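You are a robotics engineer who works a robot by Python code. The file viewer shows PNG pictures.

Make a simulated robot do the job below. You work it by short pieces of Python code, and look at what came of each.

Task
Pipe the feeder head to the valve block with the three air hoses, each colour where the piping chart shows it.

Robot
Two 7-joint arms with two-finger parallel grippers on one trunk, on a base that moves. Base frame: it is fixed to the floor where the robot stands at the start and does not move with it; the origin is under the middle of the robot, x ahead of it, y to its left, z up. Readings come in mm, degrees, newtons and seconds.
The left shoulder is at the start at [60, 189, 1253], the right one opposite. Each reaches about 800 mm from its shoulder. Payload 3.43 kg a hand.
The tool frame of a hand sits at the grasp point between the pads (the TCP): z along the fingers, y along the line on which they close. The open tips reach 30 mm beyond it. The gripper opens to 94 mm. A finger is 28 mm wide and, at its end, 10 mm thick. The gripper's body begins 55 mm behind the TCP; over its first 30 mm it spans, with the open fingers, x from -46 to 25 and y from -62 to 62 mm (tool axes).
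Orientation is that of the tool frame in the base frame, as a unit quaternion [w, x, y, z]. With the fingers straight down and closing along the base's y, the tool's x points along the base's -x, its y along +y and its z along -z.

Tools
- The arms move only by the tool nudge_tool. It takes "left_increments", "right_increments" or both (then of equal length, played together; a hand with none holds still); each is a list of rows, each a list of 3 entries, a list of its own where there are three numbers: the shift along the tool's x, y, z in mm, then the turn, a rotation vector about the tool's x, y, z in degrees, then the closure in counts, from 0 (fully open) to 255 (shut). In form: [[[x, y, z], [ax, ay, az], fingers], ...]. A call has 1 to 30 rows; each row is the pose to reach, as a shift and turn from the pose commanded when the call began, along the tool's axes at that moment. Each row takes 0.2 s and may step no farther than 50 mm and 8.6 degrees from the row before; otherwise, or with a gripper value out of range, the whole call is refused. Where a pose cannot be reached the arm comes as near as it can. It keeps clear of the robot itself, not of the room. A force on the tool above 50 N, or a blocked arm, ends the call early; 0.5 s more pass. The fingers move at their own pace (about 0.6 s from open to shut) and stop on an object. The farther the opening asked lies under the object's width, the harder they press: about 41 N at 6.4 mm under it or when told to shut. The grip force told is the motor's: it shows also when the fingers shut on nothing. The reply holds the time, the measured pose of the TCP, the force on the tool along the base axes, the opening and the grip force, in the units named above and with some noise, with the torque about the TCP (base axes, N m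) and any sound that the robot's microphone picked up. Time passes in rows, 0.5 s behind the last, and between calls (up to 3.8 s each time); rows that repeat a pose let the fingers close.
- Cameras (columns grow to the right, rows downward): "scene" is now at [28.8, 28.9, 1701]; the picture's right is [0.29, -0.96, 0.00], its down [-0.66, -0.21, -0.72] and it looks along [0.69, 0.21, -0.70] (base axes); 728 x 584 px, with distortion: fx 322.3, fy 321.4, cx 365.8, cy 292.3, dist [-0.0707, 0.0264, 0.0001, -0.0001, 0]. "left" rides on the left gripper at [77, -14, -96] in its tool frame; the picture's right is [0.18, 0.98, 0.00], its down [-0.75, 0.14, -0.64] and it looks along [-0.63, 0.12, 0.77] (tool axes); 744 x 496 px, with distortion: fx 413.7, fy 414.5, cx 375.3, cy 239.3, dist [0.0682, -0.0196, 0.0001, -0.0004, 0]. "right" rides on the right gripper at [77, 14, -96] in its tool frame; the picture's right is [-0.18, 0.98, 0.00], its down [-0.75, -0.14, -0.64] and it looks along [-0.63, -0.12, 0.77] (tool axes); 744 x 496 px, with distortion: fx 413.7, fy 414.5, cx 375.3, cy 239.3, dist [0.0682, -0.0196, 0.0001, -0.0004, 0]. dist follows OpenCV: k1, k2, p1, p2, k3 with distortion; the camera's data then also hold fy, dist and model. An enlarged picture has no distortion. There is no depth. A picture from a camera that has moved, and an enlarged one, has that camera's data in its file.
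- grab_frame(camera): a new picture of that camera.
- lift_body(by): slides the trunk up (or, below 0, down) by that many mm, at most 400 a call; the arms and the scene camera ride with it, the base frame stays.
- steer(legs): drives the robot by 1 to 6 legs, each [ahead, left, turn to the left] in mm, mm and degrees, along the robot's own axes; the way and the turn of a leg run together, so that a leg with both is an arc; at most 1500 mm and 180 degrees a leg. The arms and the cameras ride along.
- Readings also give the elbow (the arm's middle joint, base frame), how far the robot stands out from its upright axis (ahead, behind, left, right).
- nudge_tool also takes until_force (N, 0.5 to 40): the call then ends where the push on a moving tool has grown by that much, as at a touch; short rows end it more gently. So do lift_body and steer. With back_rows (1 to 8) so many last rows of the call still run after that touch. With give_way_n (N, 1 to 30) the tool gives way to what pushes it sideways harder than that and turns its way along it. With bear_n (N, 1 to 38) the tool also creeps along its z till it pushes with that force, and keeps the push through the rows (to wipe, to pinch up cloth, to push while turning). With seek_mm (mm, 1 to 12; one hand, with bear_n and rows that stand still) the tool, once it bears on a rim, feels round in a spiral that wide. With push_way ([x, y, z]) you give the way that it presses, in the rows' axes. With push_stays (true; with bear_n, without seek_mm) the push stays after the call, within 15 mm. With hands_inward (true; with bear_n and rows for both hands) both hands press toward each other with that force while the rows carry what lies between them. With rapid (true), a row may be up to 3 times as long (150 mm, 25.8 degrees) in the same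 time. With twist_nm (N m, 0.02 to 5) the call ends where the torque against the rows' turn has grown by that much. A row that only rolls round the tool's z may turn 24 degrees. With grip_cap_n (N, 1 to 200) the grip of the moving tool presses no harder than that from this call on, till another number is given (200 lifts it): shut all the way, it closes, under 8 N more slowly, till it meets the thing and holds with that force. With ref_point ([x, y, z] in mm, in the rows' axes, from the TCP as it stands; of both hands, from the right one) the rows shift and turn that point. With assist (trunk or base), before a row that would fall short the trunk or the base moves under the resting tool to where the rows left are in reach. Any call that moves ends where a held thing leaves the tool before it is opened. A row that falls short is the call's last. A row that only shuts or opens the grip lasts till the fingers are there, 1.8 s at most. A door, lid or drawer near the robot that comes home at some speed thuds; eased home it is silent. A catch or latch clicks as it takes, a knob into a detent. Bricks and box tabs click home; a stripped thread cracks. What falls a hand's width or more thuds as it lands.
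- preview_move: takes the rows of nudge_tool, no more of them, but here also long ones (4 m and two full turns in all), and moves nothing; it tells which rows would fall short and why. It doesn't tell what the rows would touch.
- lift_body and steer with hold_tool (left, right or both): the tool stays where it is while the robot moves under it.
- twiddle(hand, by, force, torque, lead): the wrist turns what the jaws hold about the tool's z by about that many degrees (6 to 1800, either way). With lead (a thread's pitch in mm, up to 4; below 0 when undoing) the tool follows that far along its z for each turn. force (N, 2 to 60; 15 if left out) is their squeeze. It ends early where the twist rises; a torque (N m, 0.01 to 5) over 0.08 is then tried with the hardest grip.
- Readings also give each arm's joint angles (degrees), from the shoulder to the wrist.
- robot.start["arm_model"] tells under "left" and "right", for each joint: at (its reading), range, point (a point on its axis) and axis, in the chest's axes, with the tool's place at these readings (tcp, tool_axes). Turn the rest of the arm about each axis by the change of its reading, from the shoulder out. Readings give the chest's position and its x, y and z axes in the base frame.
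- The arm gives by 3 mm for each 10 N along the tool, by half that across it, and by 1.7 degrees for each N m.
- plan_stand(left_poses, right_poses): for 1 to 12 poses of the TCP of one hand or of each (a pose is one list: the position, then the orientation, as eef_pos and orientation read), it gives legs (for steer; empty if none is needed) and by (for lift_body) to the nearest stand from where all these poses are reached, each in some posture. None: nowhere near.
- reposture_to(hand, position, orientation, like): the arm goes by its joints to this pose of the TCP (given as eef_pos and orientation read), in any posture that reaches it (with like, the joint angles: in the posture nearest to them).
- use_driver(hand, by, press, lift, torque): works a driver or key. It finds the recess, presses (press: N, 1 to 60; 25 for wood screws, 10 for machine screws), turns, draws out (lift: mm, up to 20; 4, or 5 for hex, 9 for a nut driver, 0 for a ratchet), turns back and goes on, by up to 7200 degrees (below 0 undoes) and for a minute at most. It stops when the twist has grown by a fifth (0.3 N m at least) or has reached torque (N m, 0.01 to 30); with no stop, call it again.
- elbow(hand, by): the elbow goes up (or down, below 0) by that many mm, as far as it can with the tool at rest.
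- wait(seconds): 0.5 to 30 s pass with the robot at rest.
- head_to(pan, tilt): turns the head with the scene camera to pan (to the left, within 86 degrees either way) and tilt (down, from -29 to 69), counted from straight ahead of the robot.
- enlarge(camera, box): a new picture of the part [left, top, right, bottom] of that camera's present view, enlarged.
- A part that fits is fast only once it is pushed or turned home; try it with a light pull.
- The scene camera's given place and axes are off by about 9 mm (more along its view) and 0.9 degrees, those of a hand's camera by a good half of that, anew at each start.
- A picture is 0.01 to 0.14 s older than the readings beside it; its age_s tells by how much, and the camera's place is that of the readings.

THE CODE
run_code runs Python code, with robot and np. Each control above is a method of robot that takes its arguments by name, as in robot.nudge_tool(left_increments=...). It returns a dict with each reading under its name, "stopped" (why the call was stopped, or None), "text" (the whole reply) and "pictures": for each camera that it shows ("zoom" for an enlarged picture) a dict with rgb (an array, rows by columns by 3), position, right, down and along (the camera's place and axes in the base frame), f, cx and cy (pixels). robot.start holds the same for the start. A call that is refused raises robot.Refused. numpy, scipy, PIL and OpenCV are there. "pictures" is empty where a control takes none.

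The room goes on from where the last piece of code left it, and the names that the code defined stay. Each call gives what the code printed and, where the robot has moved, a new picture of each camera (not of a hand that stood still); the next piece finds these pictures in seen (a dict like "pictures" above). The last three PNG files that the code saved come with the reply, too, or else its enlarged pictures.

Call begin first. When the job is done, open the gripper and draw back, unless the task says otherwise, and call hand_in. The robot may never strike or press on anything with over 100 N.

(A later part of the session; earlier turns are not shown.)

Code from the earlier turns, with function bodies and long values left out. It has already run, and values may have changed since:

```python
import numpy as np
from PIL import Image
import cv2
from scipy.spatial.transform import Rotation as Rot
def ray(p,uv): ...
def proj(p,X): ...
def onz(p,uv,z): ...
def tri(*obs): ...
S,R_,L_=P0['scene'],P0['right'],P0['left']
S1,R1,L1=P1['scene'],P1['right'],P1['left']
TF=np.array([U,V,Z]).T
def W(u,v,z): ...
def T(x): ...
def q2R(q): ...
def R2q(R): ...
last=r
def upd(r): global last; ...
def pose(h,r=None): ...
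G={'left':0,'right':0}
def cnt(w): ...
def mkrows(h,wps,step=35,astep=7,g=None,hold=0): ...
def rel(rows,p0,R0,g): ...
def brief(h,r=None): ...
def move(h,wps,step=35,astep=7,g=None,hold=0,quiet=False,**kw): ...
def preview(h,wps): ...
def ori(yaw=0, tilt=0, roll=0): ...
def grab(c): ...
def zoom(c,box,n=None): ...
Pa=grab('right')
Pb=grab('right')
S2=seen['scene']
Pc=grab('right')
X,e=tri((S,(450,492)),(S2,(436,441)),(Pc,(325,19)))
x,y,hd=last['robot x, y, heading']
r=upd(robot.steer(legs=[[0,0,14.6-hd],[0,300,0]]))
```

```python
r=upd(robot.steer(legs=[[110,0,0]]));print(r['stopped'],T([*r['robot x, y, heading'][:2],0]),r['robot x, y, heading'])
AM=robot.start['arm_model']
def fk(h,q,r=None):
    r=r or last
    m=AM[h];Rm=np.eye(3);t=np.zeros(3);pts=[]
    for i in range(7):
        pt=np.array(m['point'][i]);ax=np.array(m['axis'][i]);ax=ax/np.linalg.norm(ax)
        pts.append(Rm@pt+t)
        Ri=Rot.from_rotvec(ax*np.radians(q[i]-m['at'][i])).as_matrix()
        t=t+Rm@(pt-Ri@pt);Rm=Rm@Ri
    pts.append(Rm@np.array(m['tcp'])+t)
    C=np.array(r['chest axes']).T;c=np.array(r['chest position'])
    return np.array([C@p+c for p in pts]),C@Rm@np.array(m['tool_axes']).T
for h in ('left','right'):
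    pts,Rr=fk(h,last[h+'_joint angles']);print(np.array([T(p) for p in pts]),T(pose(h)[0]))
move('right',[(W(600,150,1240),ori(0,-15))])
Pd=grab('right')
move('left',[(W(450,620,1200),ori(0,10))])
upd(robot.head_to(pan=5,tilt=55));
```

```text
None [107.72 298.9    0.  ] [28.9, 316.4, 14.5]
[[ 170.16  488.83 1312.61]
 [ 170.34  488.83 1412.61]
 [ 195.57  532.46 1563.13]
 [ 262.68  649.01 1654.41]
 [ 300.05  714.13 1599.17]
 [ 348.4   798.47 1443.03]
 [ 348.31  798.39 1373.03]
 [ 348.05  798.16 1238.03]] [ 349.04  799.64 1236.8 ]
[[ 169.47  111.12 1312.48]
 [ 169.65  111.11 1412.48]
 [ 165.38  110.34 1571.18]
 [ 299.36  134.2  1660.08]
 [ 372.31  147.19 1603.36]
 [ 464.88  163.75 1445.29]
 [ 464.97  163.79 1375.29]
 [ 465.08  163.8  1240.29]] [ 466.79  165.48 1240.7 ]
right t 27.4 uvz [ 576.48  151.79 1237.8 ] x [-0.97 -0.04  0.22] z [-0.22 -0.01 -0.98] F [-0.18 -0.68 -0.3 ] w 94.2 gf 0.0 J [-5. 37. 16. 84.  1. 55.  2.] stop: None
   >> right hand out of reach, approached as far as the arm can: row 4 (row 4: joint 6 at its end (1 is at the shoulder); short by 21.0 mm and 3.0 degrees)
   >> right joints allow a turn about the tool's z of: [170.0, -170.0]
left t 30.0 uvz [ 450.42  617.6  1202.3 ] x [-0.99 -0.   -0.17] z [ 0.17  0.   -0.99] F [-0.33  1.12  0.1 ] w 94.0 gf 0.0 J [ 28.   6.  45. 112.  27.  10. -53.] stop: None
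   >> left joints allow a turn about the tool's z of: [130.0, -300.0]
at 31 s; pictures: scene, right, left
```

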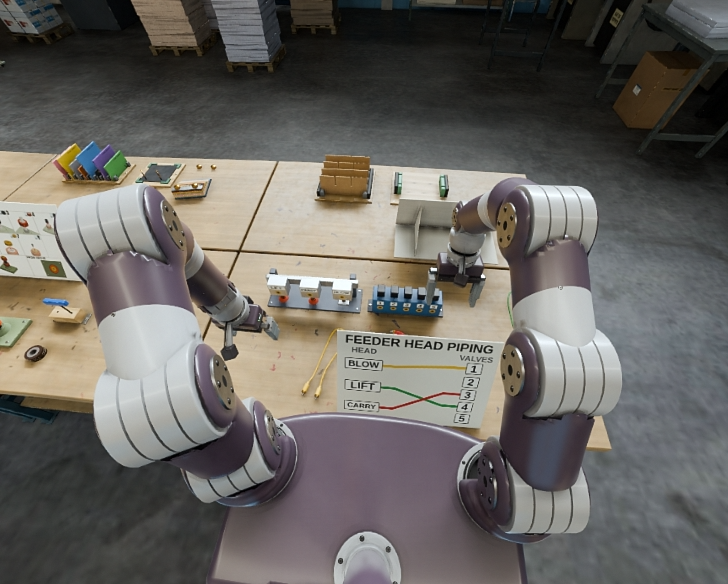

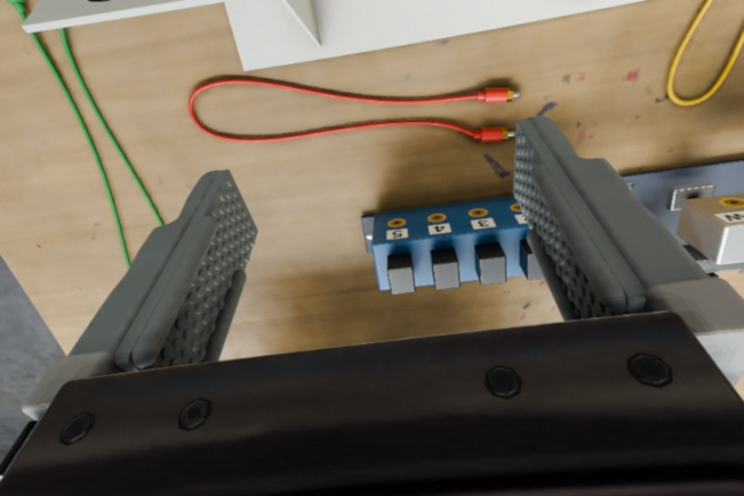

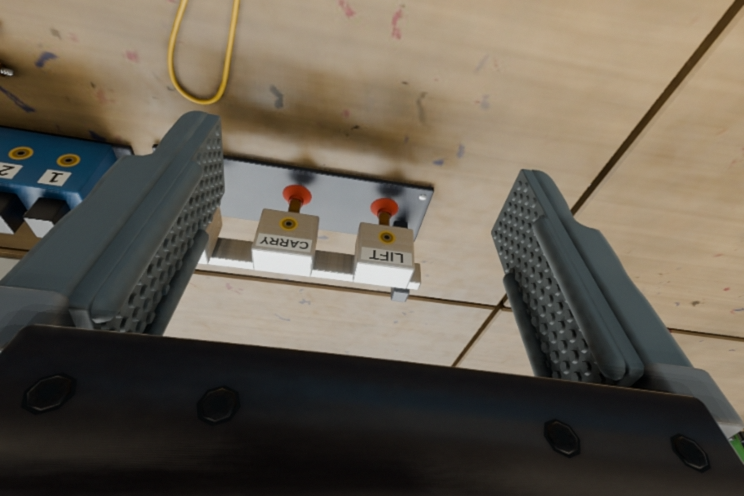

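```python
Pd=seen['right'];Pe=seen['left'];S3=seen['scene']
for n,uv in dict(r1tip=(520,94),r1back=(478,96),r2tip=(514,134),r2back=(472,135),bend=(190,105)).items(): print(n,T(onz(Pd,uv,887)))
print('LIFT',T(tri((Pe,(387,237)),(S3,(277,288)))[0]))
print('CARRY',T(tri((Pe,(289,224)),(S3,(309,292)))[0]))
print('2',T(tri((Pe,(22,153)),(Pd,(519,208)))[0]))
za=zoom('left',[240,170,440,300],'a')
zb=zoom('right',[350,60,550,300],'b')
zc=zoom('scene',[255,255,455,335],'c')
```

```text
r1tip [607.48 284.77 887.  ]
r1back [603.27 242.34 887.  ]
r2tip [647.97 279.68 887.  ]
r2back [642.85 235.2  887.  ]
bend [572.7  -63.01 887.  ]
LIFT [767.68 683.53 924.67]
CARRY [744.54 558.54 947.73]
2 [716.84 275.67 928.94]
at 31 s; pictures: a.png, b.png, c.png
```

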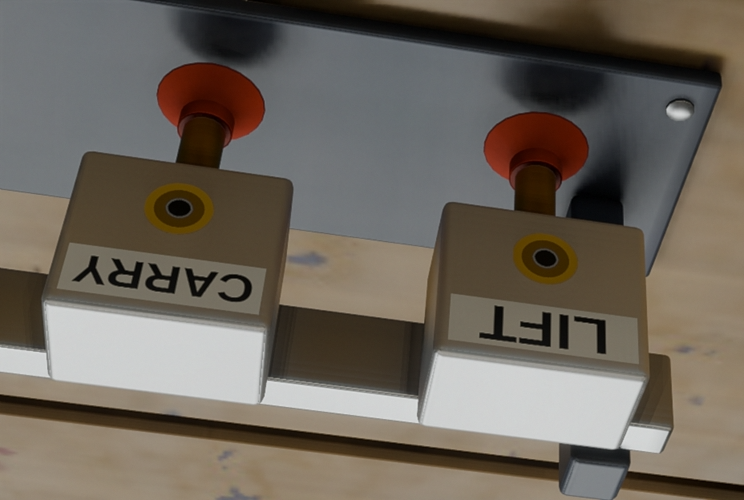

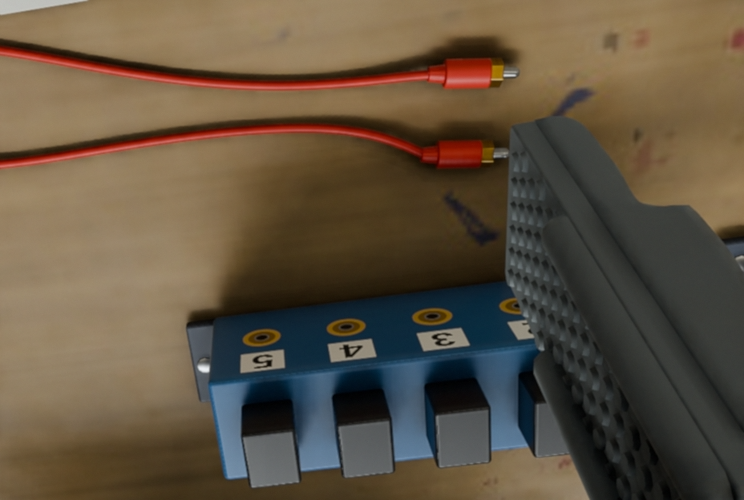

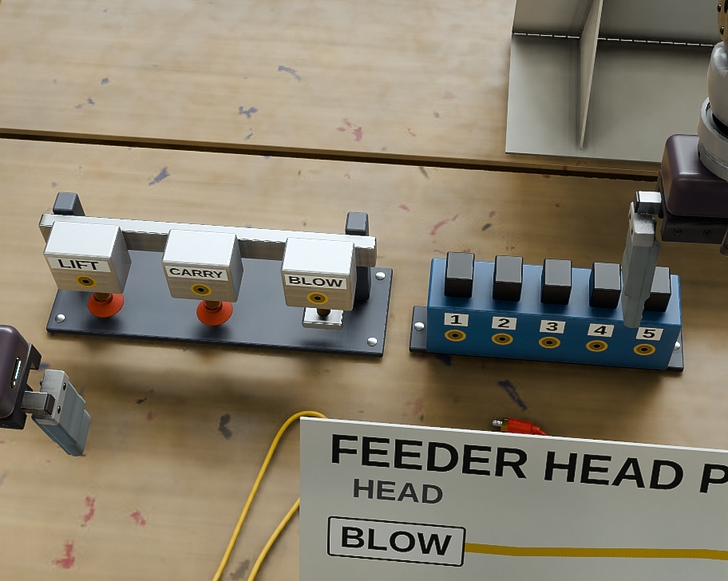

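```python
r=upd(robot.lift_body(by=-130,hold_tool='both'));brief('left');brief('right');print(r['chest position'])
from scipy import ndimage as ndi
def holes(pic,dbg=None):
    rgb=pic['rgb'];hsv=cv2.cvtColor(rgb,cv2.COLOR_RGB2HSV)
    m=((hsv[...,0]>=14)&(hsv[...,0]<=32)&(hsv[...,1]>165)&(hsv[...,2]>45)).astype(np.uint8)
    m=cv2.morphologyEx(m,cv2.MORPH_CLOSE,np.ones((3,3),np.uint8))
    cs,_=cv2.findContours(m,cv2.RETR_EXTERNAL,cv2.CHAIN_APPROX_NONE);out=[]
    gray=rgb.astype(float).sum(2)/3
    for c in cs:
        A=cv2.contourArea(c)
        if A<150 or len(c)<20: continue
        (x,y),(a,b),an=cv2.fitEllipse(c)
        if abs(np.pi*a*b/4/A-1)>0.06: continue
        if min(c[:,0,0].min(),c[:,0,1].min())<1 or c[:,0,0].max()>rgb.shape[1]-2 or c[:,0,1].max()>rgb.shape[0]-2: continue
        mm=np.zeros(m.shape,np.uint8);cv2.ellipse(mm,((x,y),(a*.45,b*.45),an),1,-1)
        vals=gray[mm>0];lo=np.percentile(vals,10);hi=np.percentile(vals,80)
        dk=(gray<(lo+hi)/2)&(mm>0);lb,n=ndi.label(dk)
        if n==0: continue
        k=np.argmax(np.bincount(lb.ravel())[1:])+1
        cy,cx=ndi.center_of_mass(lb==k)
        out.append(dict(ring=(x,y),hole=(cx,cy),ax=(a,b),an=an,harea=int((lb==k).sum())))
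    if dbg:
        im=rgb.copy()
        for o in out:
            cv2.ellipse(im,(o['ring'],o['ax'],o['an']),(255,0,255),1);cv2.drawMarker(im,tuple(int(round(t)) for t in o['hole']),(0,255,0),0,8)
        Image.fromarray(im).save(dbg+'.png')
    return out
for z,n in ((za,'a'),(zb,'b'),(zc,'c')):
    for o in holes(z,n): print(n,np.round(o['ring'],1),np.round(o['hole'],1),np.round(o['ax'],1),o['harea'])
```

```text
left t 33.3 uvz [ 450.6   618.28 1200.4 ] x [-0.99 -0.   -0.17] z [ 0.17  0.   -0.99] F [-0.17  0.15  0.  ] w 94.0 gf 0.0 J [ 28.   4.  48. 109.  24.  11. -50.] stop: None
   >> right hand out of reach, approached as far as the arm can: row 1
right t 33.3 uvz [ 576.07  152.62 1239.1 ] x [-0.98 -0.04  0.22] z [-0.22 -0.01 -0.98] F [-0.4   0.83 -0.3 ] w 94.2 gf 0.0 J [-5. 38. 14. 86.  1. 55.  2.] stop: None
   >> right hand out of reach, approached as far as the arm can: row 1
[30.7, 319.3, 1417.0]
a [544.7 258.2] [545.1 257.9] [48.6 65.6] 245
a [178.5 208.1] [178.7 207.6] [50.6 69.3] 269
b [261.2 337.2] [261.2 337.2] [13.6 35.5] 32
b [345.5 326.9] [345.7 326.5] [13.8 36.3] 34
b [431.7 316.1] [431.9 315.6] [13.9 37. ] 33
c [317.1 297.8] [317.1 297.9] [11.6 20.4] 16
c [200.7 289.6] [200.5 289.4] [10.4 20.5] 17
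c [ 85.3 281. ] [ 85.5 281. ] [10.1 20.9] 16
at 33 s; pictures: scene, a.png, b.png, c.png
```

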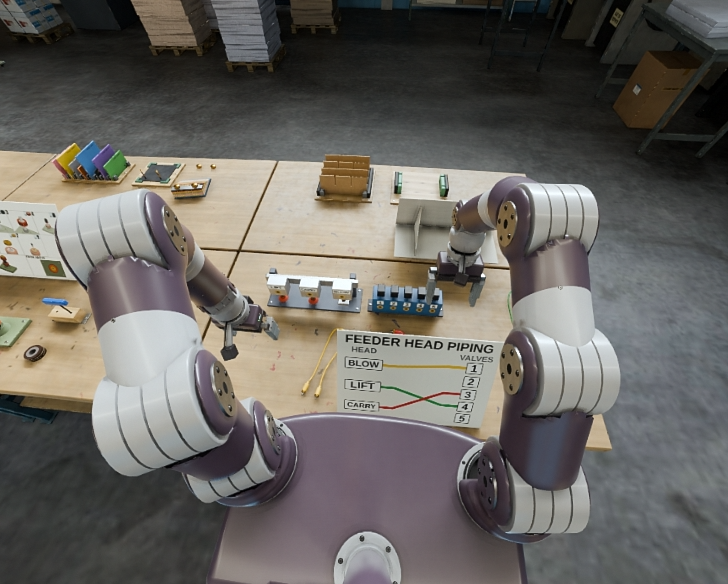

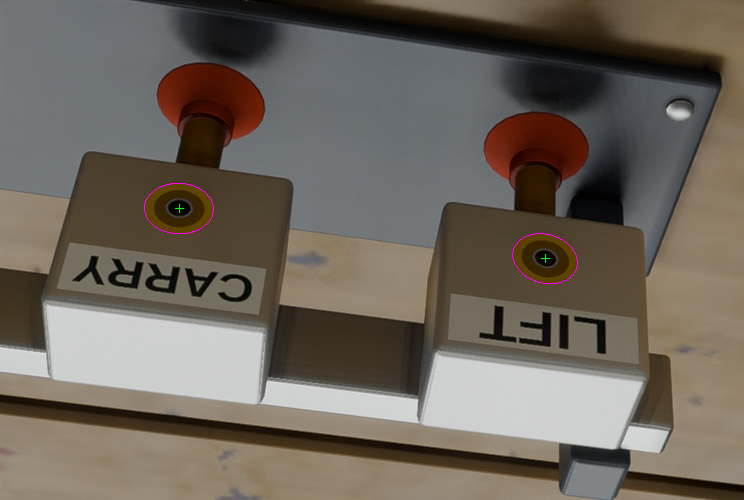

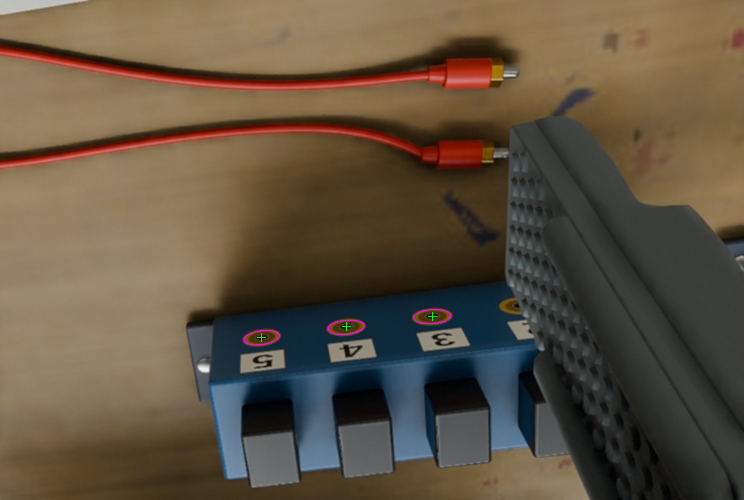

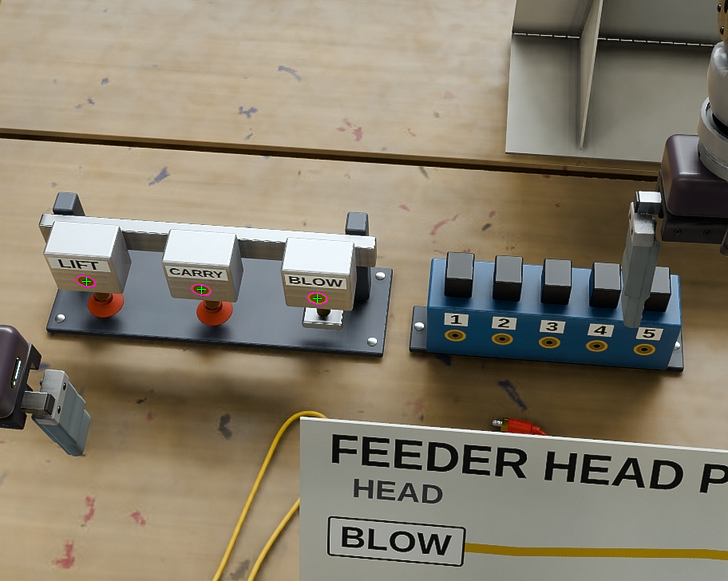

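```python
OBS=[]
def meta(p): return {k:v for k,v in p.items() if k!='rgb'}
move('right',[(W(560,60,1230),ori(0,20))])
r=upd(robot.lift_body(by=-135,hold_tool='both'));brief('left');brief('right');print(r['chest position'])
PORT={'LIFT':W(735,665,953),'CARRY':W(735,558,953),'BLOW':W(735,451,953),'1':W(718,323,925),'2':W(718,276,925),'3':W(718,229,925),'4':W(718,182,925),'5':W(718,135,925)}
def survey(cam,names=None,tol=22):
    p=grab(cam);got={}
    for n,X in PORT.items():
        if names and n not in names: continue
        if (X-p['position'])@p['along']<30: continue
        uv=proj(p,X)
        if not(15<uv[0]<p['rgb'].shape[1]-15 and 15<uv[1]<p['rgb'].shape[0]-15): continue
        d=np.linalg.norm(X-p['position']);hw=max(62,413*42/d);hh=hw*2/3
        x0=np.clip(uv[0]-hw,0,p['rgb'].shape[1]-2*hw);y0=np.clip(uv[1]-hh,0,p['rgb'].shape[0]-2*hh)
        z=zoom(cam,[x0,y0,x0+2*hw,y0+2*hh]);best=None
        for o in holes(z):
            oo,dd=ray(z,o['ring']);e=np.linalg.norm(np.cross(X-oo,dd))
            dia=max(o['ax'])*((X-oo)@z['along'])/z['f']
            if e<tol and 16<dia<27 and (best is None or e<best[0]): best=(e,o,dia)
        if best:
            OBS.append((cam,n,meta(z),best[1]['ring'],last['time']));got[n]=(round(best[0],1),round(best[2],1))
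    print(cam,got)
    return p
survey('left')
move('left',[(W(540,580,1100),ori(0,15))]);survey('left')
move('left',[(W(590,560,1030),ori(0,25))]);survey('left');
```

```text
right t 35.5 uvz [ 559.59   59.98 1229.7 ] x [-0.94 -0.   -0.34] z [ 0.34  0.   -0.94] F [0.05 0.19 0.7 ] w 94.2 gf 0.0 J [  9.  12.  37. 105.  27.   7. -36.] stop: None
   >> right joints allow a turn about the tool's z of: [280.0, -150.0]
left t 37.9 uvz [ 451.7   616.55 1200.4 ] x [-0.99 -0.   -0.17] z [ 0.17  0.   -0.99] F [ 0.03  0.1  -0.4 ] w 94.0 gf 0.0 J [ 27.   0.  49. 109.  18.  14. -45.] stop: None
   >> right hand out of reach, approached as far as the arm can: row 1
right t 37.9 uvz [ 559.8    59.62 1231.5 ] x [-0.94 -0.   -0.34] z [ 0.34  0.   -0.94] F [-0.52 -0.8  -0.1 ] w 94.2 gf 0.0 J [  9.  11.  35. 107.  21.   9. -30.] stop: None
   >> right hand out of reach, approached as far as the arm can: row 1
[30.0, 318.8, 1405.2]
left {'LIFT': (np.float64(14.3), np.float64(21.4)), 'CARRY': (np.float64(4.7), np.float64(22.0)), '1': (np.float64(4.5), np.float64(23.9)), '2': (np.float64(3.7), np.float64(24.8))}
left t 39.3 uvz [ 538.89  579.16 1100.4 ] x [-0.97  0.   -0.25] z [ 0.25  0.   -0.97] F [-0.34 -0.12  0.2 ] w 94.0 gf 0.2 J [ 16.  16.  66.  78.  37.   6. -52.] stop: None
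   >> left joints allow a turn about the tool's z of: [140.0, -340.0]
left {'LIFT': (np.float64(19.7), np.float64(22.4)), 'CARRY': (np.float64(7.3), np.float64(22.3)), '1': (np.float64(5.5), np.float64(24.8))}
left t 40.4 uvz [ 591.73  561.06 1030.8 ] x [-0.91  0.   -0.42] z [ 0.42 -0.   -0.91] F [ 0.75  0.11 -0.9 ] w 94.0 gf 0.0 J [ 12.  24.  96.  32.  58.   6. -69.] stop: None
   >> left joints allow a turn about the tool's z of: [100.0, -340.0]
left {'CARRY': (np.float64(13.2), np.float64(22.6))}
at 40 s; pictures: scene, right, left, 057_zoom.png, 058_zoom.png, 059_zoom.png
```

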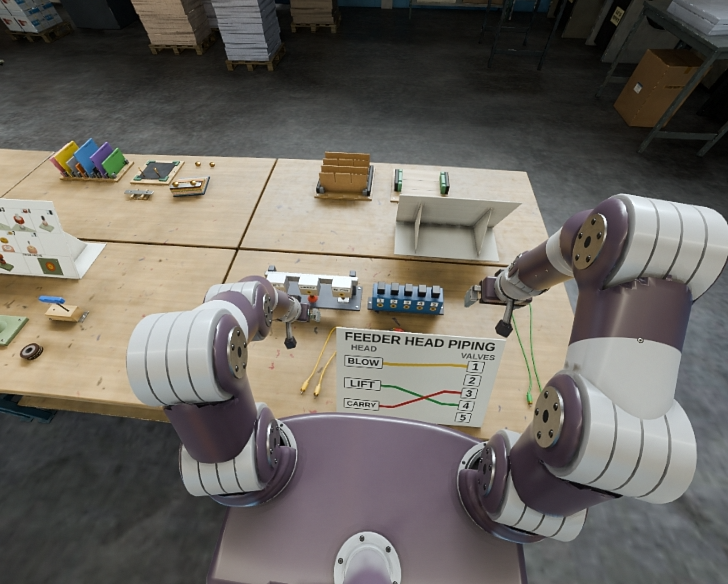

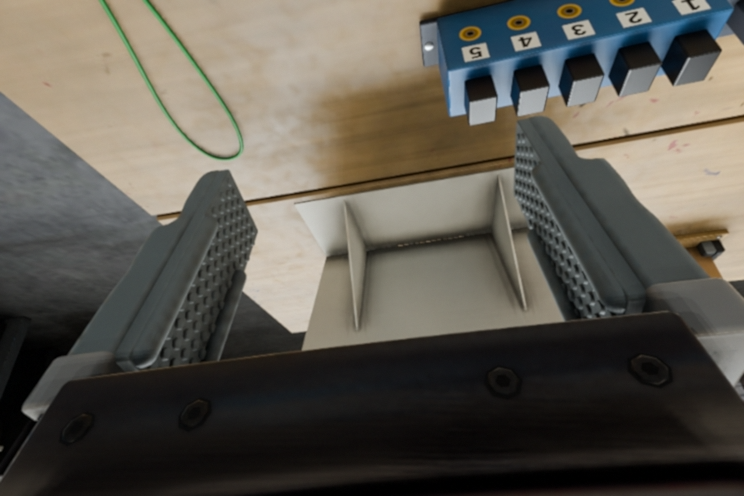

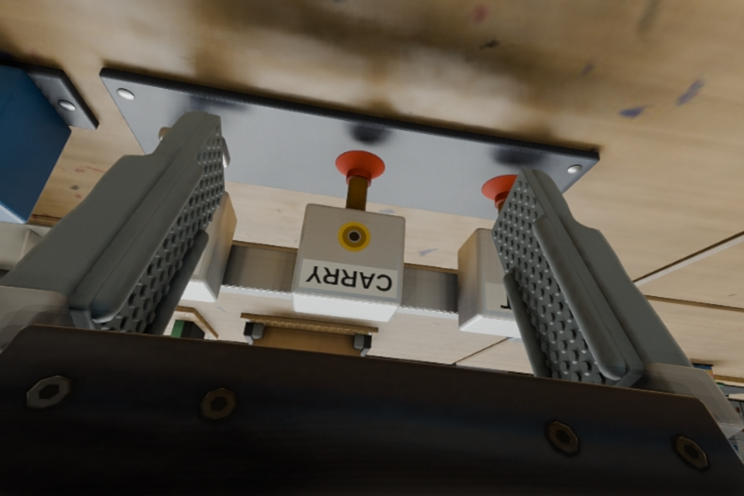

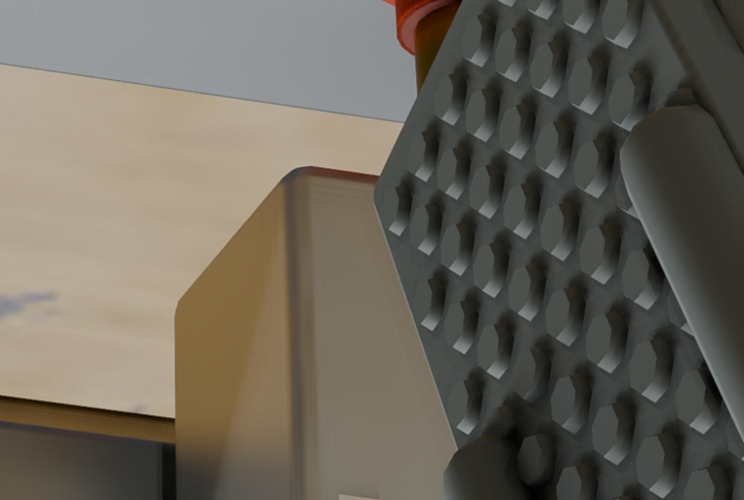

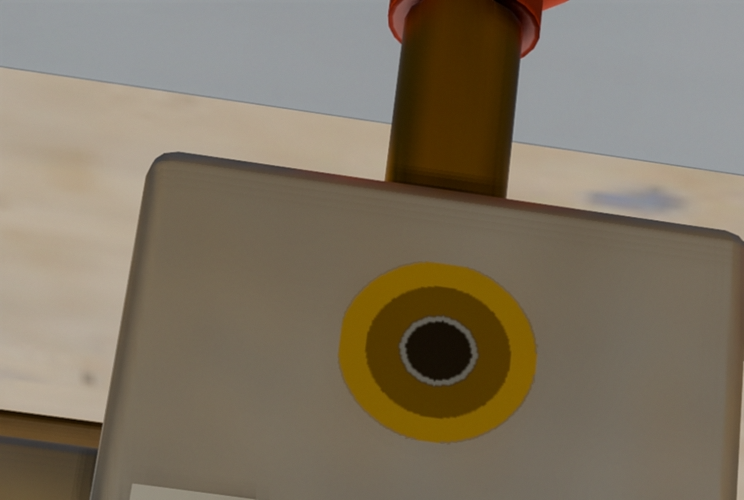

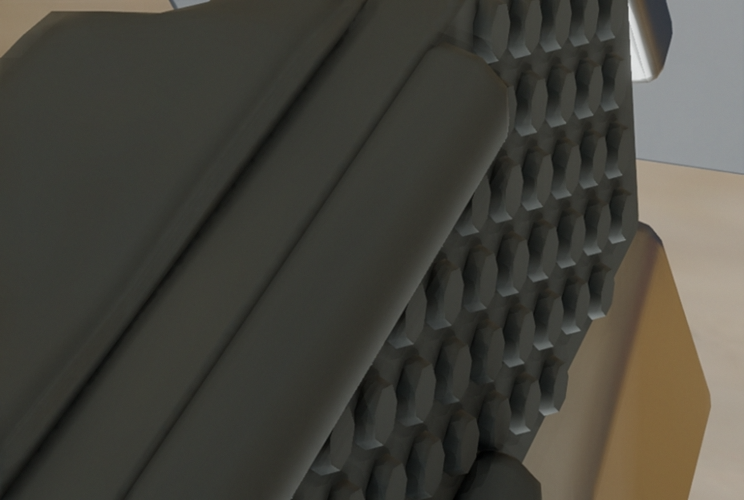

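```python
move('left',[(W(520,600,1130),ori(0,20)),(W(500,620,1210),ori(0,20))])
move('right',[(W(450,-130,1240),ori(0,10))])
r=upd(robot.lift_body(by=-120));brief('left');brief('right');print(r['chest position'])
def solve_ports(names=None):
    for n in PORT:
        ob=[(o[2],o[3]) for o in OBS if o[1]==n]
        if len(ob)>=2:
            X,e=tri(*ob);print(n,T(X),e)
solve_ports()
```

```text
left t 43.0 uvz [ 500.6   619.42 1211.5 ] x [-0.94 -0.   -0.35] z [ 0.35  0.   -0.94] F [ 0.93 -1.17  0.2 ] w 94.0 gf 0.0 J [ 27.  -4.  62.  97.  48.  12. -73.] stop: None
   >> left joints allow a turn about the tool's z of: [120.0, -310.0]
right t 45.6 uvz [ 449.92 -128.98 1239.7 ] x [-0.98 -0.   -0.17] z [ 0.17  0.   -0.98] F [ 0.22  0.46 -0.1 ] w 94.2 gf 0.0 J [ 44.   6.  46.  94.  15.  28. -57.] stop: None
   >> right joints allow a turn about the tool's z of: [230.0, -110.0]
left t 47.5 uvz [ 499.05  619.82 1091.5 ] x [-0.94 -0.   -0.34] z [ 0.34 -0.   -0.94] F [-0.29  0.49  0.  ] w 94.0 gf 0.1 J [ 27.  -5.  63.  96.  48.  12. -73.] stop: None
right t 47.5 uvz [ 448.56 -128.62 1120.3 ] x [-0.98 -0.   -0.17] z [ 0.17  0.   -0.98] F [ 0.41 -0.    0.5 ] w 94.2 gf 0.0 J [ 44.   5.  47.  93.  15.  28. -58.] stop: None
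[30.6, 318.3, 1300.9]
LIFT [712.66 674.56 975.67] [0.6, 0.6]
CARRY [716.53 563.45 973.56] [0.9, 0.8, 1.5]
1 [711.71 324.2  933.74] [0.9, 0.9]
at 48 s; pictures: scene, right, left
```

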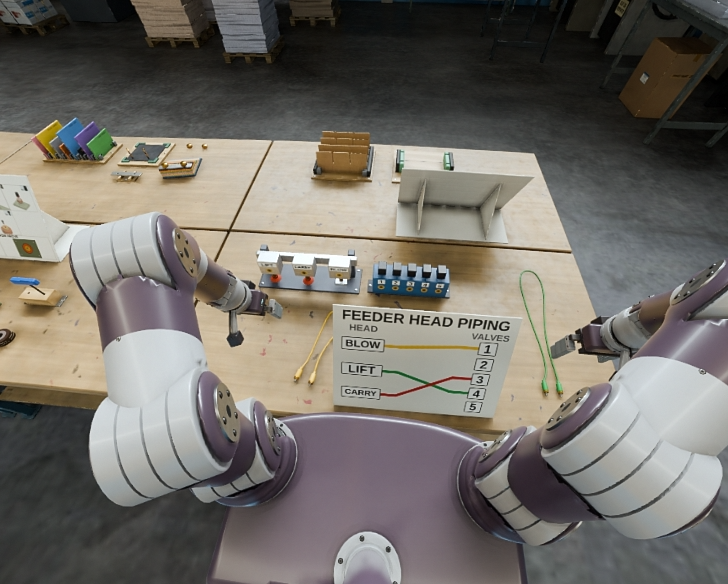

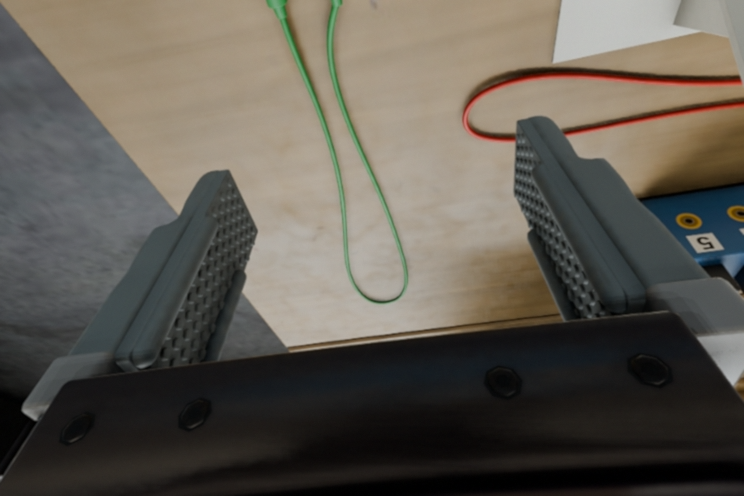

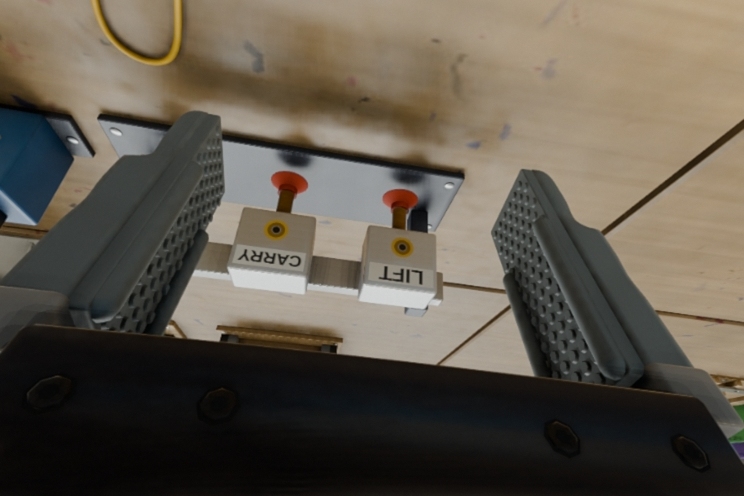

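```python
for n,v in dict(LIFT=674,CARRY=563,BLOW=452).items(): PORT[n]=W(714,v,974)
for i in range(5): PORT[str(i+1)]=W(712,324-47*i,933)
ZT=882.
def d_box(P,lo,hi):
    d=np.maximum(np.maximum(np.array(lo)-P,P-np.array(hi)),0);return np.linalg.norm(d,axis=-1)
def d_seg2(P,a,b):
    a=np.array(a,float);b=np.array(b,float);t=np.clip((P-a)@(b-a)/((b-a)@(b-a)),0,1);return np.linalg.norm(P-a-t[:,None]*(b-a),axis=1)
CH=dict(v0=-5,v1=424,a=(356,882),b=(526,1127))
def d_chart(P):
    Q=P[:,[0,2]];a,b=CH['a'],CH['b']
    d=np.minimum(d_seg2(Q,a,b),d_seg2(Q,b,(b[0],882)))
    ins=(Q[:,0]<b[0])&(Q[:,1]<a[1]+(Q[:,0]-a[0])*(b[1]-a[1])/(b[0]-a[0]));d[ins]=0
    dv=np.maximum(np.maximum(CH['v0']-P[:,1],P[:,1]-CH['v1']),0);return np.hypot(d,dv)
def hand_sph(h,w):
    s=[];sy=-1 if h=='left' else 1
    for sg in(-1,1):
        for x in(-9,0,9):
            for z in(25,12,0):s.append((x,sg*(w/2+5),z,5))
            for z in(-15,-30,-45):s.append((x*.6,sg*(w/2+9),z,9))
    for x in(-34,-10,13):
        for y in(-50,-25,0,25,50):
            for z in(-67,-90,-110):s.append((x,y,z,14))
    for z in(-135,-160,-185):s.append((0,0,z,38))
    s+=[(0,0,-205,46),(80,sy*14,-102,27),(55,sy*10,-125,15)]
    return np.array(s,float)
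def obst(P,rad):
    return dict(chart=(d_chart(P)-rad).min(),table=(d_box(P,(331,-374,840),(1600,3000,ZT))-rad).min(),head=(d_box(P,(713,385,882),(810,730,1035))-rad).min(),valve=(d_box(P,(711,85,882),(780,370,1005))-rad).min())
def hclear(h,p,R,w=94):
    s=hand_sph(h,w);P=(s[:,:3]@R.T+p)@TF;return obst(P,s[:,3])
def aclear(h,q):
    pts,_=fk(h,q);P=[];rad=[]
    for a,b,r0,r1 in((1,2,60,62),(2,3,62,62),(3,5,58,44)):
        for t in np.linspace(0,1,10):P.append(pts[a]+(pts[b]-pts[a])*t);rad.append(r0+(r1-r0)*t)
    return obst(np.array(P)@TF,np.array(rad))
from scipy.optimize import least_squares
def ik(h,p,R,q0=None,wt=0.02):
    q0=np.array(last[h+'_joint angles'] if q0 is None else q0,float);rg=np.array(AM[h]['range'])
    q0=np.clip(q0,rg[:,0]+1.01,rg[:,1]-1.01)
    def f(q):
        pts,Rr=fk(h,q);return np.r_[pts[-1]-p,3*np.degrees(Rot.from_matrix(R.T@Rr).as_rotvec()),wt*(q-q0)]
    s=least_squares(f,q0,bounds=(rg[:,0]+1,rg[:,1]-1),max_nfev=60);return s.x,np.linalg.norm(s.fun[:6])
def check(h,wps,w=None,verbose=True):
    w=94-G[h]*94/255 if w is None else w
    rows=mkrows(h,wps,30,10);q=None;mh={};ma={};me=0
    for p,R in rows:
        for k,v in hclear(h,p,R,w).items():mh[k]=min(mh.get(k,1e9),v)
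        q,e=ik(h,p,R,q);me=max(me,e)
        for k,v in aclear(h,q).items():ma[k]=min(ma.get(k,1e9),v)
    if verbose:print(' chk hand',{k:int(v) for k,v in mh.items()},'arm',{k:int(v) for k,v in ma.items()},'ikerr %.1f'%me,'q',np.round(q))
    return min(min(mh.values()),min(ma.values())),me
def now(h):
    p,R=pose(h);print(' now hand',{k:int(v) for k,v in hclear(h,p,R,last[h+'_gripper_width']).items()},'arm',{k:int(v) for k,v in aclear(h,last[h+'_joint angles']).items()})
def lookpose(h,X,R,d):
    sy=-1 if h=='left' else 1
    c=np.array([77,sy*14,-96.]);a=np.array([-0.56,-sy*0.12,0.82]);a/=np.linalg.norm(a)
    return X-R@(c+a*d),R
def smove(h,wps,mn=20,**kw):
    c,e=check(h,wps)
    if c<mn or e>6: print('SKIP',c,e);return None
    r=move(h,wps,**kw);now(h);return r
survey('left')
for X,R,d in [(W(714,610,974),ori(-35,20),260),(W(714,510,974),ori(-50,15),270),(W(714,400,950),ori(-45,5),300),(W(714,500,974),ori(-10,20),250),(W(714,600,974),ori(20,15),250),(W(714,620,974),ori(0,-10),260),(W(714,620,974),ori(0,38),260)]:
    ps=lookpose('left',X,R,d);print(T(ps[0]))
    if smove('left',[ps],hold=2) is not None: survey('left')
solve_ports()
```

```text
left {'LIFT': (np.float64(2.1), np.float64(20.4)), 'CARRY': (np.float64(1.1), np.float64(20.9))}
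[ 618.53  655.86 1060.64]
 chk hand {'chart': 138, 'table': 147, 'head': 45, 'valve': 254} arm {'chart': 226, 'table': 327, 'head': 221, 'valve': 392} ikerr 0.0 q [ 28.  30.  48.  62.  32.  35. -89.]
left t 49.6 uvz [ 619.63  655.48 1059.5 ] x [-0.77  0.54 -0.34] z [ 0.28 -0.2  -0.94] F [-0.49 -0.29 -0.8 ] w 94.0 gf 0.2 J [ 28.  30.  49.  61.  32.  35. -88.] stop: None
   >> left joints allow a turn about the tool's z of: [90.0, -270.0]
 now hand {'chart': 184, 'table': 145, 'head': 44, 'valve': 253} arm {'chart': 252, 'table': 327, 'head': 222, 'valve': 390}
left {'LIFT': (np.float64(2.8), np.float64(21.8)), 'CARRY': (np.float64(0.6), np.float64(20.6)), '3': (np.float64(15.5), np.float64(20.8))}
[ 633.    577.91 1075.89]
 chk hand {'chart': 122, 'table': 151, 'head': 30, 'valve': 196} arm {'chart': 210, 'table': 333, 'head': 219, 'valve': 338} ikerr 0.0 q [ 17.  29.  46.  62.  22.  39. -84.]
left t 50.8 uvz [ 632.66  576.96 1076.3 ] x [-0.62  0.74 -0.25] z [ 0.16 -0.2  -0.97] F [0.05 0.19 0.7 ] w 94.0 gf 0.0 J [ 17.  28.  46.  63.  22.  39. -83.] stop: None
   >> left joints allow a turn about the tool's z of: [90.0, -260.0]
 now hand {'chart': 122, 'table': 162, 'head': 31, 'valve': 196} arm {'chart': 208, 'table': 350, 'head': 223, 'valve': 338}
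left {'CARRY': (np.float64(4.6), np.float64(21.6)), 'BLOW': (np.float64(2.8), np.float64(20.5)), '1': (np.float64(5.5), np.float64(20.1)), '2': (np.float64(6.7), np.float64(20.3))}
[ 625.13  457.77 1091.45]
 chk hand {'chart': 44, 'table': 165, 'head': 34, 'valve': 132} arm {'chart': 151, 'table': 353, 'head': 224, 'valve': 278} ikerr 0.0 q [ -2.  26.  43.  67.   5.  40. -47.]
left t 52.8 uvz [ 625.36  458.88 1091.3 ] x [-0.71  0.7  -0.09] z [ 0.07 -0.06 -1.  ] F [ 0.63 -0.37  0.7 ] w 94.0 gf 0.1 J [ -2.  26.  43.  68.   6.  39. -47.] stop: None
   >> left joints allow a turn about the tool's z of: [120.0, -220.0]
 now hand {'chart': 44, 'table': 178, 'head': 48, 'valve': 132} arm {'chart': 151, 'table': 369, 'head': 235, 'valve': 279}
left {'CARRY': (np.float64(5.5), np.float64(25.7)), 'BLOW': (np.float64(3.8), np.float64(21.0)), '1': (np.float64(3.2), np.float64(19.9)), '2': (np.float64(4.8), np.float64(20.1)), '3': (np.float64(6.3), np.float64(20.5)), '4': (np.float64(7.6), np.float64(20.9))}
[ 616.25  501.   1054.85]
 chk hand {'chart': 38, 'table': 141, 'head': 49, 'valve': 114} arm {'chart': 107, 'table': 321, 'head': 225, 'valve': 279} ikerr 0.0 q [  4.  17.  57.  75.  23.  12. -36.]
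left t 54.7 uvz [ 615.36  502.62 1055.3 ] x [-0.93  0.17 -0.34] z [ 0.33 -0.06 -0.94] F [ 0.21 -0.37 -0.9 ] w 94.0 gf 0.0 J [  4.  18.  56.  76.  23.  12. -36.] stop: None
   >> left joints allow a turn about the tool's z of: [150.0, -270.0]
 now hand {'chart': 40, 'table': 141, 'head': 66, 'valve': 116} arm {'chart': 108, 'table': 322, 'head': 226, 'valve': 282}
left {'LIFT': (np.float64(4.6), np.float64(23.6)), 'CARRY': (np.float64(2.0), np.float64(18.0)), 'BLOW': (np.float64(1.6), np.float64(20.5)), '1': (np.float64(2.8), np.float64(21.5)), '2': (np.float64(4.0), np.float64(22.2))}
[ 635.81  554.52 1062.95]
 chk hand {'chart': 54, 'table': 143, 'head': 40, 'valve': 119} arm {'chart': 115, 'table': 325, 'head': 215, 'valve': 283} ikerr 0.0 q [ 7. 26. 47. 71. -9. 22. 21.]
left t 56.3 uvz [ 639.23  553.75 1063.9 ] x [-0.91 -0.33 -0.26] z [ 0.25  0.09 -0.96] F [-0.99  0.16 -0.6 ] w 94.0 gf 0.0 J [  6.  28.  40.  76. -10.  20.  22.] stop: None
   >> left joints allow a turn about the tool's z of: [190.0, -150.0]
 now hand {'chart': 57, 'table': 150, 'head': 37, 'valve': 143} arm {'chart': 141, 'table': 337, 'head': 217, 'valve': 286}
left {'LIFT': (np.float64(2.4), np.float64(20.6)), 'CARRY': (np.float64(0.9), np.float64(20.7)), 'BLOW': (np.float64(1.5), np.float64(24.9))}
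[ 666.82  602.81 1101.28]
 chk hand {'chart': 85, 'table': 159, 'head': 38, 'valve': 155} arm {'chart': 173, 'table': 349, 'head': 215, 'valve': 297} ikerr 20.0 q [ 12.  63. -12.  79.  -2.  54. -11.]
SKIP 38.448125007674484 19.984033183401372
[ 587.84  602.81 1024.1 ]
 chk hand {'chart': 73, 'table': 111, 'head': 51, 'valve': 157} arm {'chart': 129, 'table': 259, 'head': 219, 'valve': 294} ikerr 0.0 q [ 22.  26.  51.  93. -28. -29.   8.]
left t 58.1 uvz [ 586.45  603.46 1024.8 ] x [-0.79  0.   -0.61] z [ 0.61  0.   -0.79] F [-1.1  -0.64  0.  ] w 94.0 gf 0.1 J [ 22.  31.  44.  97. -25. -32.   5.] stop: None
   >> left joints allow a turn about the tool's z of: [210.0, -170.0]
 now hand {'chart': 115, 'table': 112, 'head': 98, 'valve': 203} arm {'chart': 154, 'table': 261, 'head': 251, 'valve': 343}
left {'LIFT': (np.float64(2.3), np.float64(20.7)), 'CARRY': (np.float64(0.9), np.float64(20.9)), 'BLOW': (np.float64(2.4), np.float64(22.4))}
LIFT [712.12 675.72 974.58] [2.2, 1.0, 0.4, 1.2, 2.1, 0.2, 1.0]
CARRY [712.71 564.47 974.92] [2.5, 2.1, 0.2, 0.8, 0.6, 3.6, 3.7, 1.1, 1.0, 2.3]
BLOW [713.98 453.16 974.13] [2.0, 2.7, 0.5, 2.1, 3.4]
1 [716.3  321.11 926.96] [2.5, 2.6, 2.1, 2.0, 0.8]
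2 [717.02 275.59 926.4 ] [2.8, 1.5, 1.2, 0.7]
3 [688.72 271.56 962.37] [4.4, 4.4]
at 58 s; pictures: scene, left, 111_zoom.png, 112_zoom.png, 113_zoom.png
```

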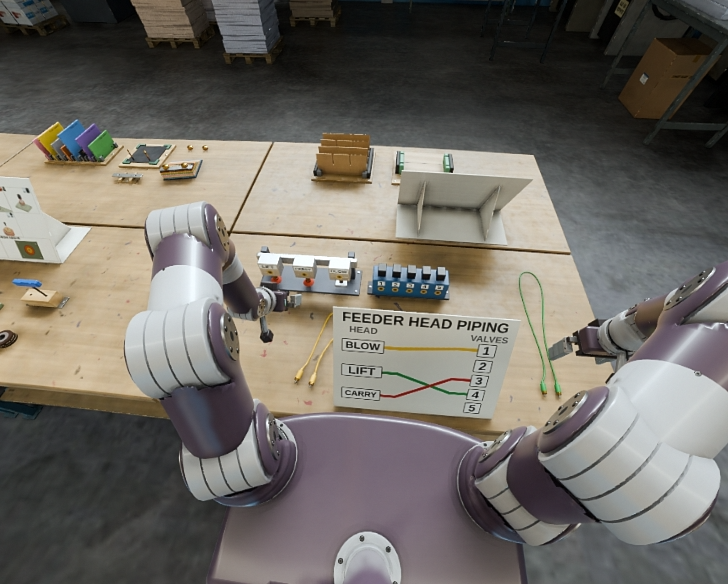

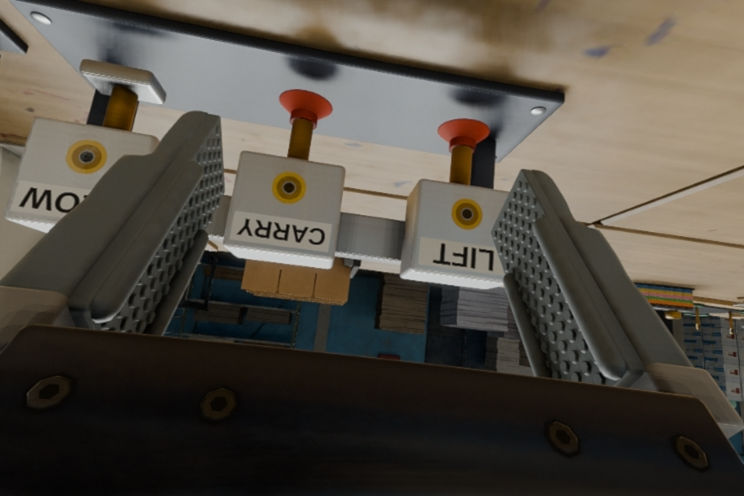

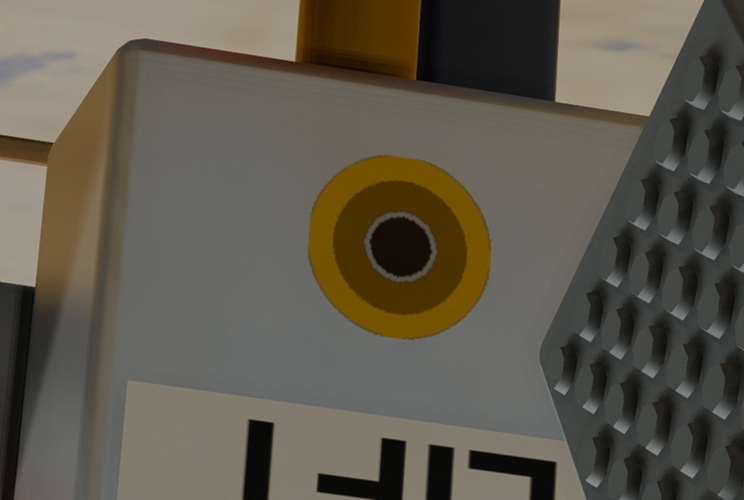

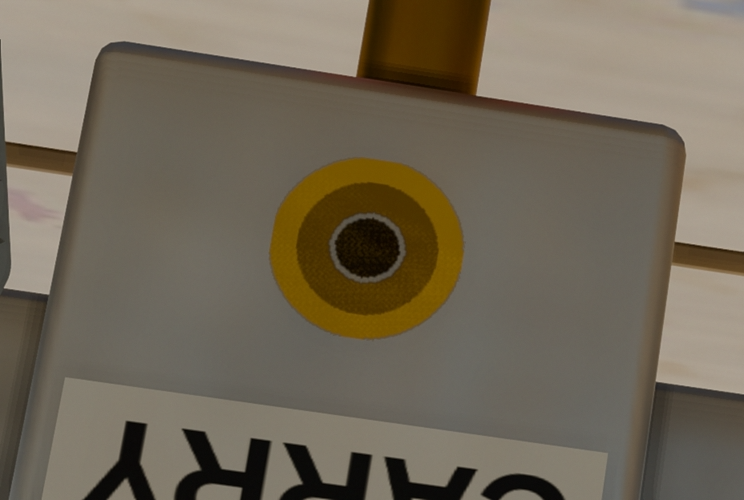

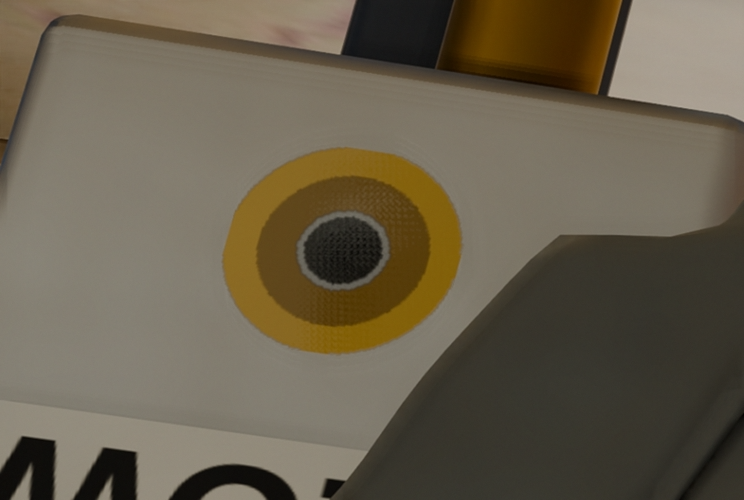

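```python
OBS=[o for k,o in enumerate(OBS) if not(o[1]=='3' and np.linalg.norm(np.cross(W(716,228,927)-ray(o[2],o[3])[0],ray(o[2],o[3])[1]))>8)]
for i in range(5): PORT[str(i+1)]=W(716,321.5-46.5*i,927)
move('left',[(W(540,640,1100),ori(0,25))])
for X,R,d in [(W(716,150,927),ori(50,15),330),(W(716,170,927),ori(60,5),260),(W(716,170,927),ori(35,0),260),(W(716,190,927),ori(15,-5),240),(W(716,250,927),ori(0,-5),240),(W(716,250,927),ori(-25,0),240),(W(716,250,927),ori(20,8),220)]:
    ps=lookpose('right',X,R,d);print(T(ps[0]))
    if smove('right',[ps],hold=2) is not None: survey('right',tol=14)
solve_ports()
```

```text
left t 59.2 uvz [ 539.74  641.15 1099.3 ] x [-0.91 -0.   -0.42] z [ 0.42 -0.   -0.91] F [-1.05 -0.45 -0.4 ] w 94.0 gf 0.0 J [ 28.  27.  19. 118. -63. -13.  36.] stop: None
   >> left joints allow a turn about the tool's z of: [290.0, -140.0]
[ 600.45   52.11 1067.71]
 chk hand {'chart': -9, 'table': 154, 'head': 316, 'valve': 86} arm {'chart': 100, 'table': 339, 'head': 418, 'valve': 263} ikerr 0.0 q [ 14.  22.  53.  68.  26.  32. -85.]
SKIP -9.0 0.0016691025072112476
[ 661.85  110.6  1037.74]
 chk hand {'chart': -9, 'table': 125, 'head': 235, 'valve': 3} arm {'chart': 105, 'table': 315, 'head': 317, 'valve': 199} ikerr 0.0 q [  2.  44.  38.  55.   7.  42. -67.]
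SKIP -9.0 0.0028140092649555585
[ 649.97  144.75 1044.16]
 chk hand {'chart': -9, 'table': 132, 'head': 191, 'valve': 22} arm {'chart': 110, 'table': 323, 'head': 283, 'valve': 207} ikerr 0.0 q [ -4.  43.  37.  57.  -0.  44. -31.]
SKIP -9.0 0.002782783641039367
[ 665.45  191.77 1032.38]
 chk hand {'chart': -9, 'table': 119, 'head': 135, 'valve': 20} arm {'chart': 110, 'table': 310, 'head': 233, 'valve': 189} ikerr 0.0 q [-10.  56.  25.  50.  -1.  54.  -5.]
SKIP -9.0 0.01066820369604013
[ 667.63  264.79 1032.38]
 chk hand {'chart': -9, 'table': 119, 'head': 66, 'valve': 31} arm {'chart': 110, 'table': 310, 'head': 192, 'valve': 189} ikerr 0.3 q [-17.  72.  -5.  64.   2.  54.  16.]
SKIP -9.0 0.3007012197714946
[ 670.25  287.66 1027.76]
 chk hand {'chart': -9, 'table': 115, 'head': 41, 'valve': 5} arm {'chart': 104, 'table': 306, 'head': 180, 'valve': 187} ikerr 0.0 q [-20.  59.  25.  44.  -0.  52.  45.]
SKIP -9.0 0.0054021879077689105
[ 657.76  241.99 1004.12]
 chk hand {'chart': -27, 'table': 91, 'head': 94, 'valve': 18} arm {'chart': 76, 'table': 281, 'head': 200, 'valve': 173} ikerr 0.0 q [-15.  48.  37.  56.   1.  31.  -6.]
SKIP -27.0 0.003418887187512189
LIFT [712.12 675.72 974.58] [2.2, 1.0, 0.4, 1.2, 2.1, 0.2, 1.0]
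CARRY [712.71 564.47 974.92] [2.5, 2.1, 0.2, 0.8, 0.6, 3.6, 3.7, 1.1, 1.0, 2.3]
BLOW [713.98 453.16 974.13] [2.0, 2.7, 0.5, 2.1, 3.4]
1 [716.3  321.11 926.96] [2.5, 2.6, 2.1, 2.0, 0.8]
2 [717.02 275.59 926.4 ] [2.8, 1.5, 1.2, 0.7]
at 59 s; pictures: scene, left
```

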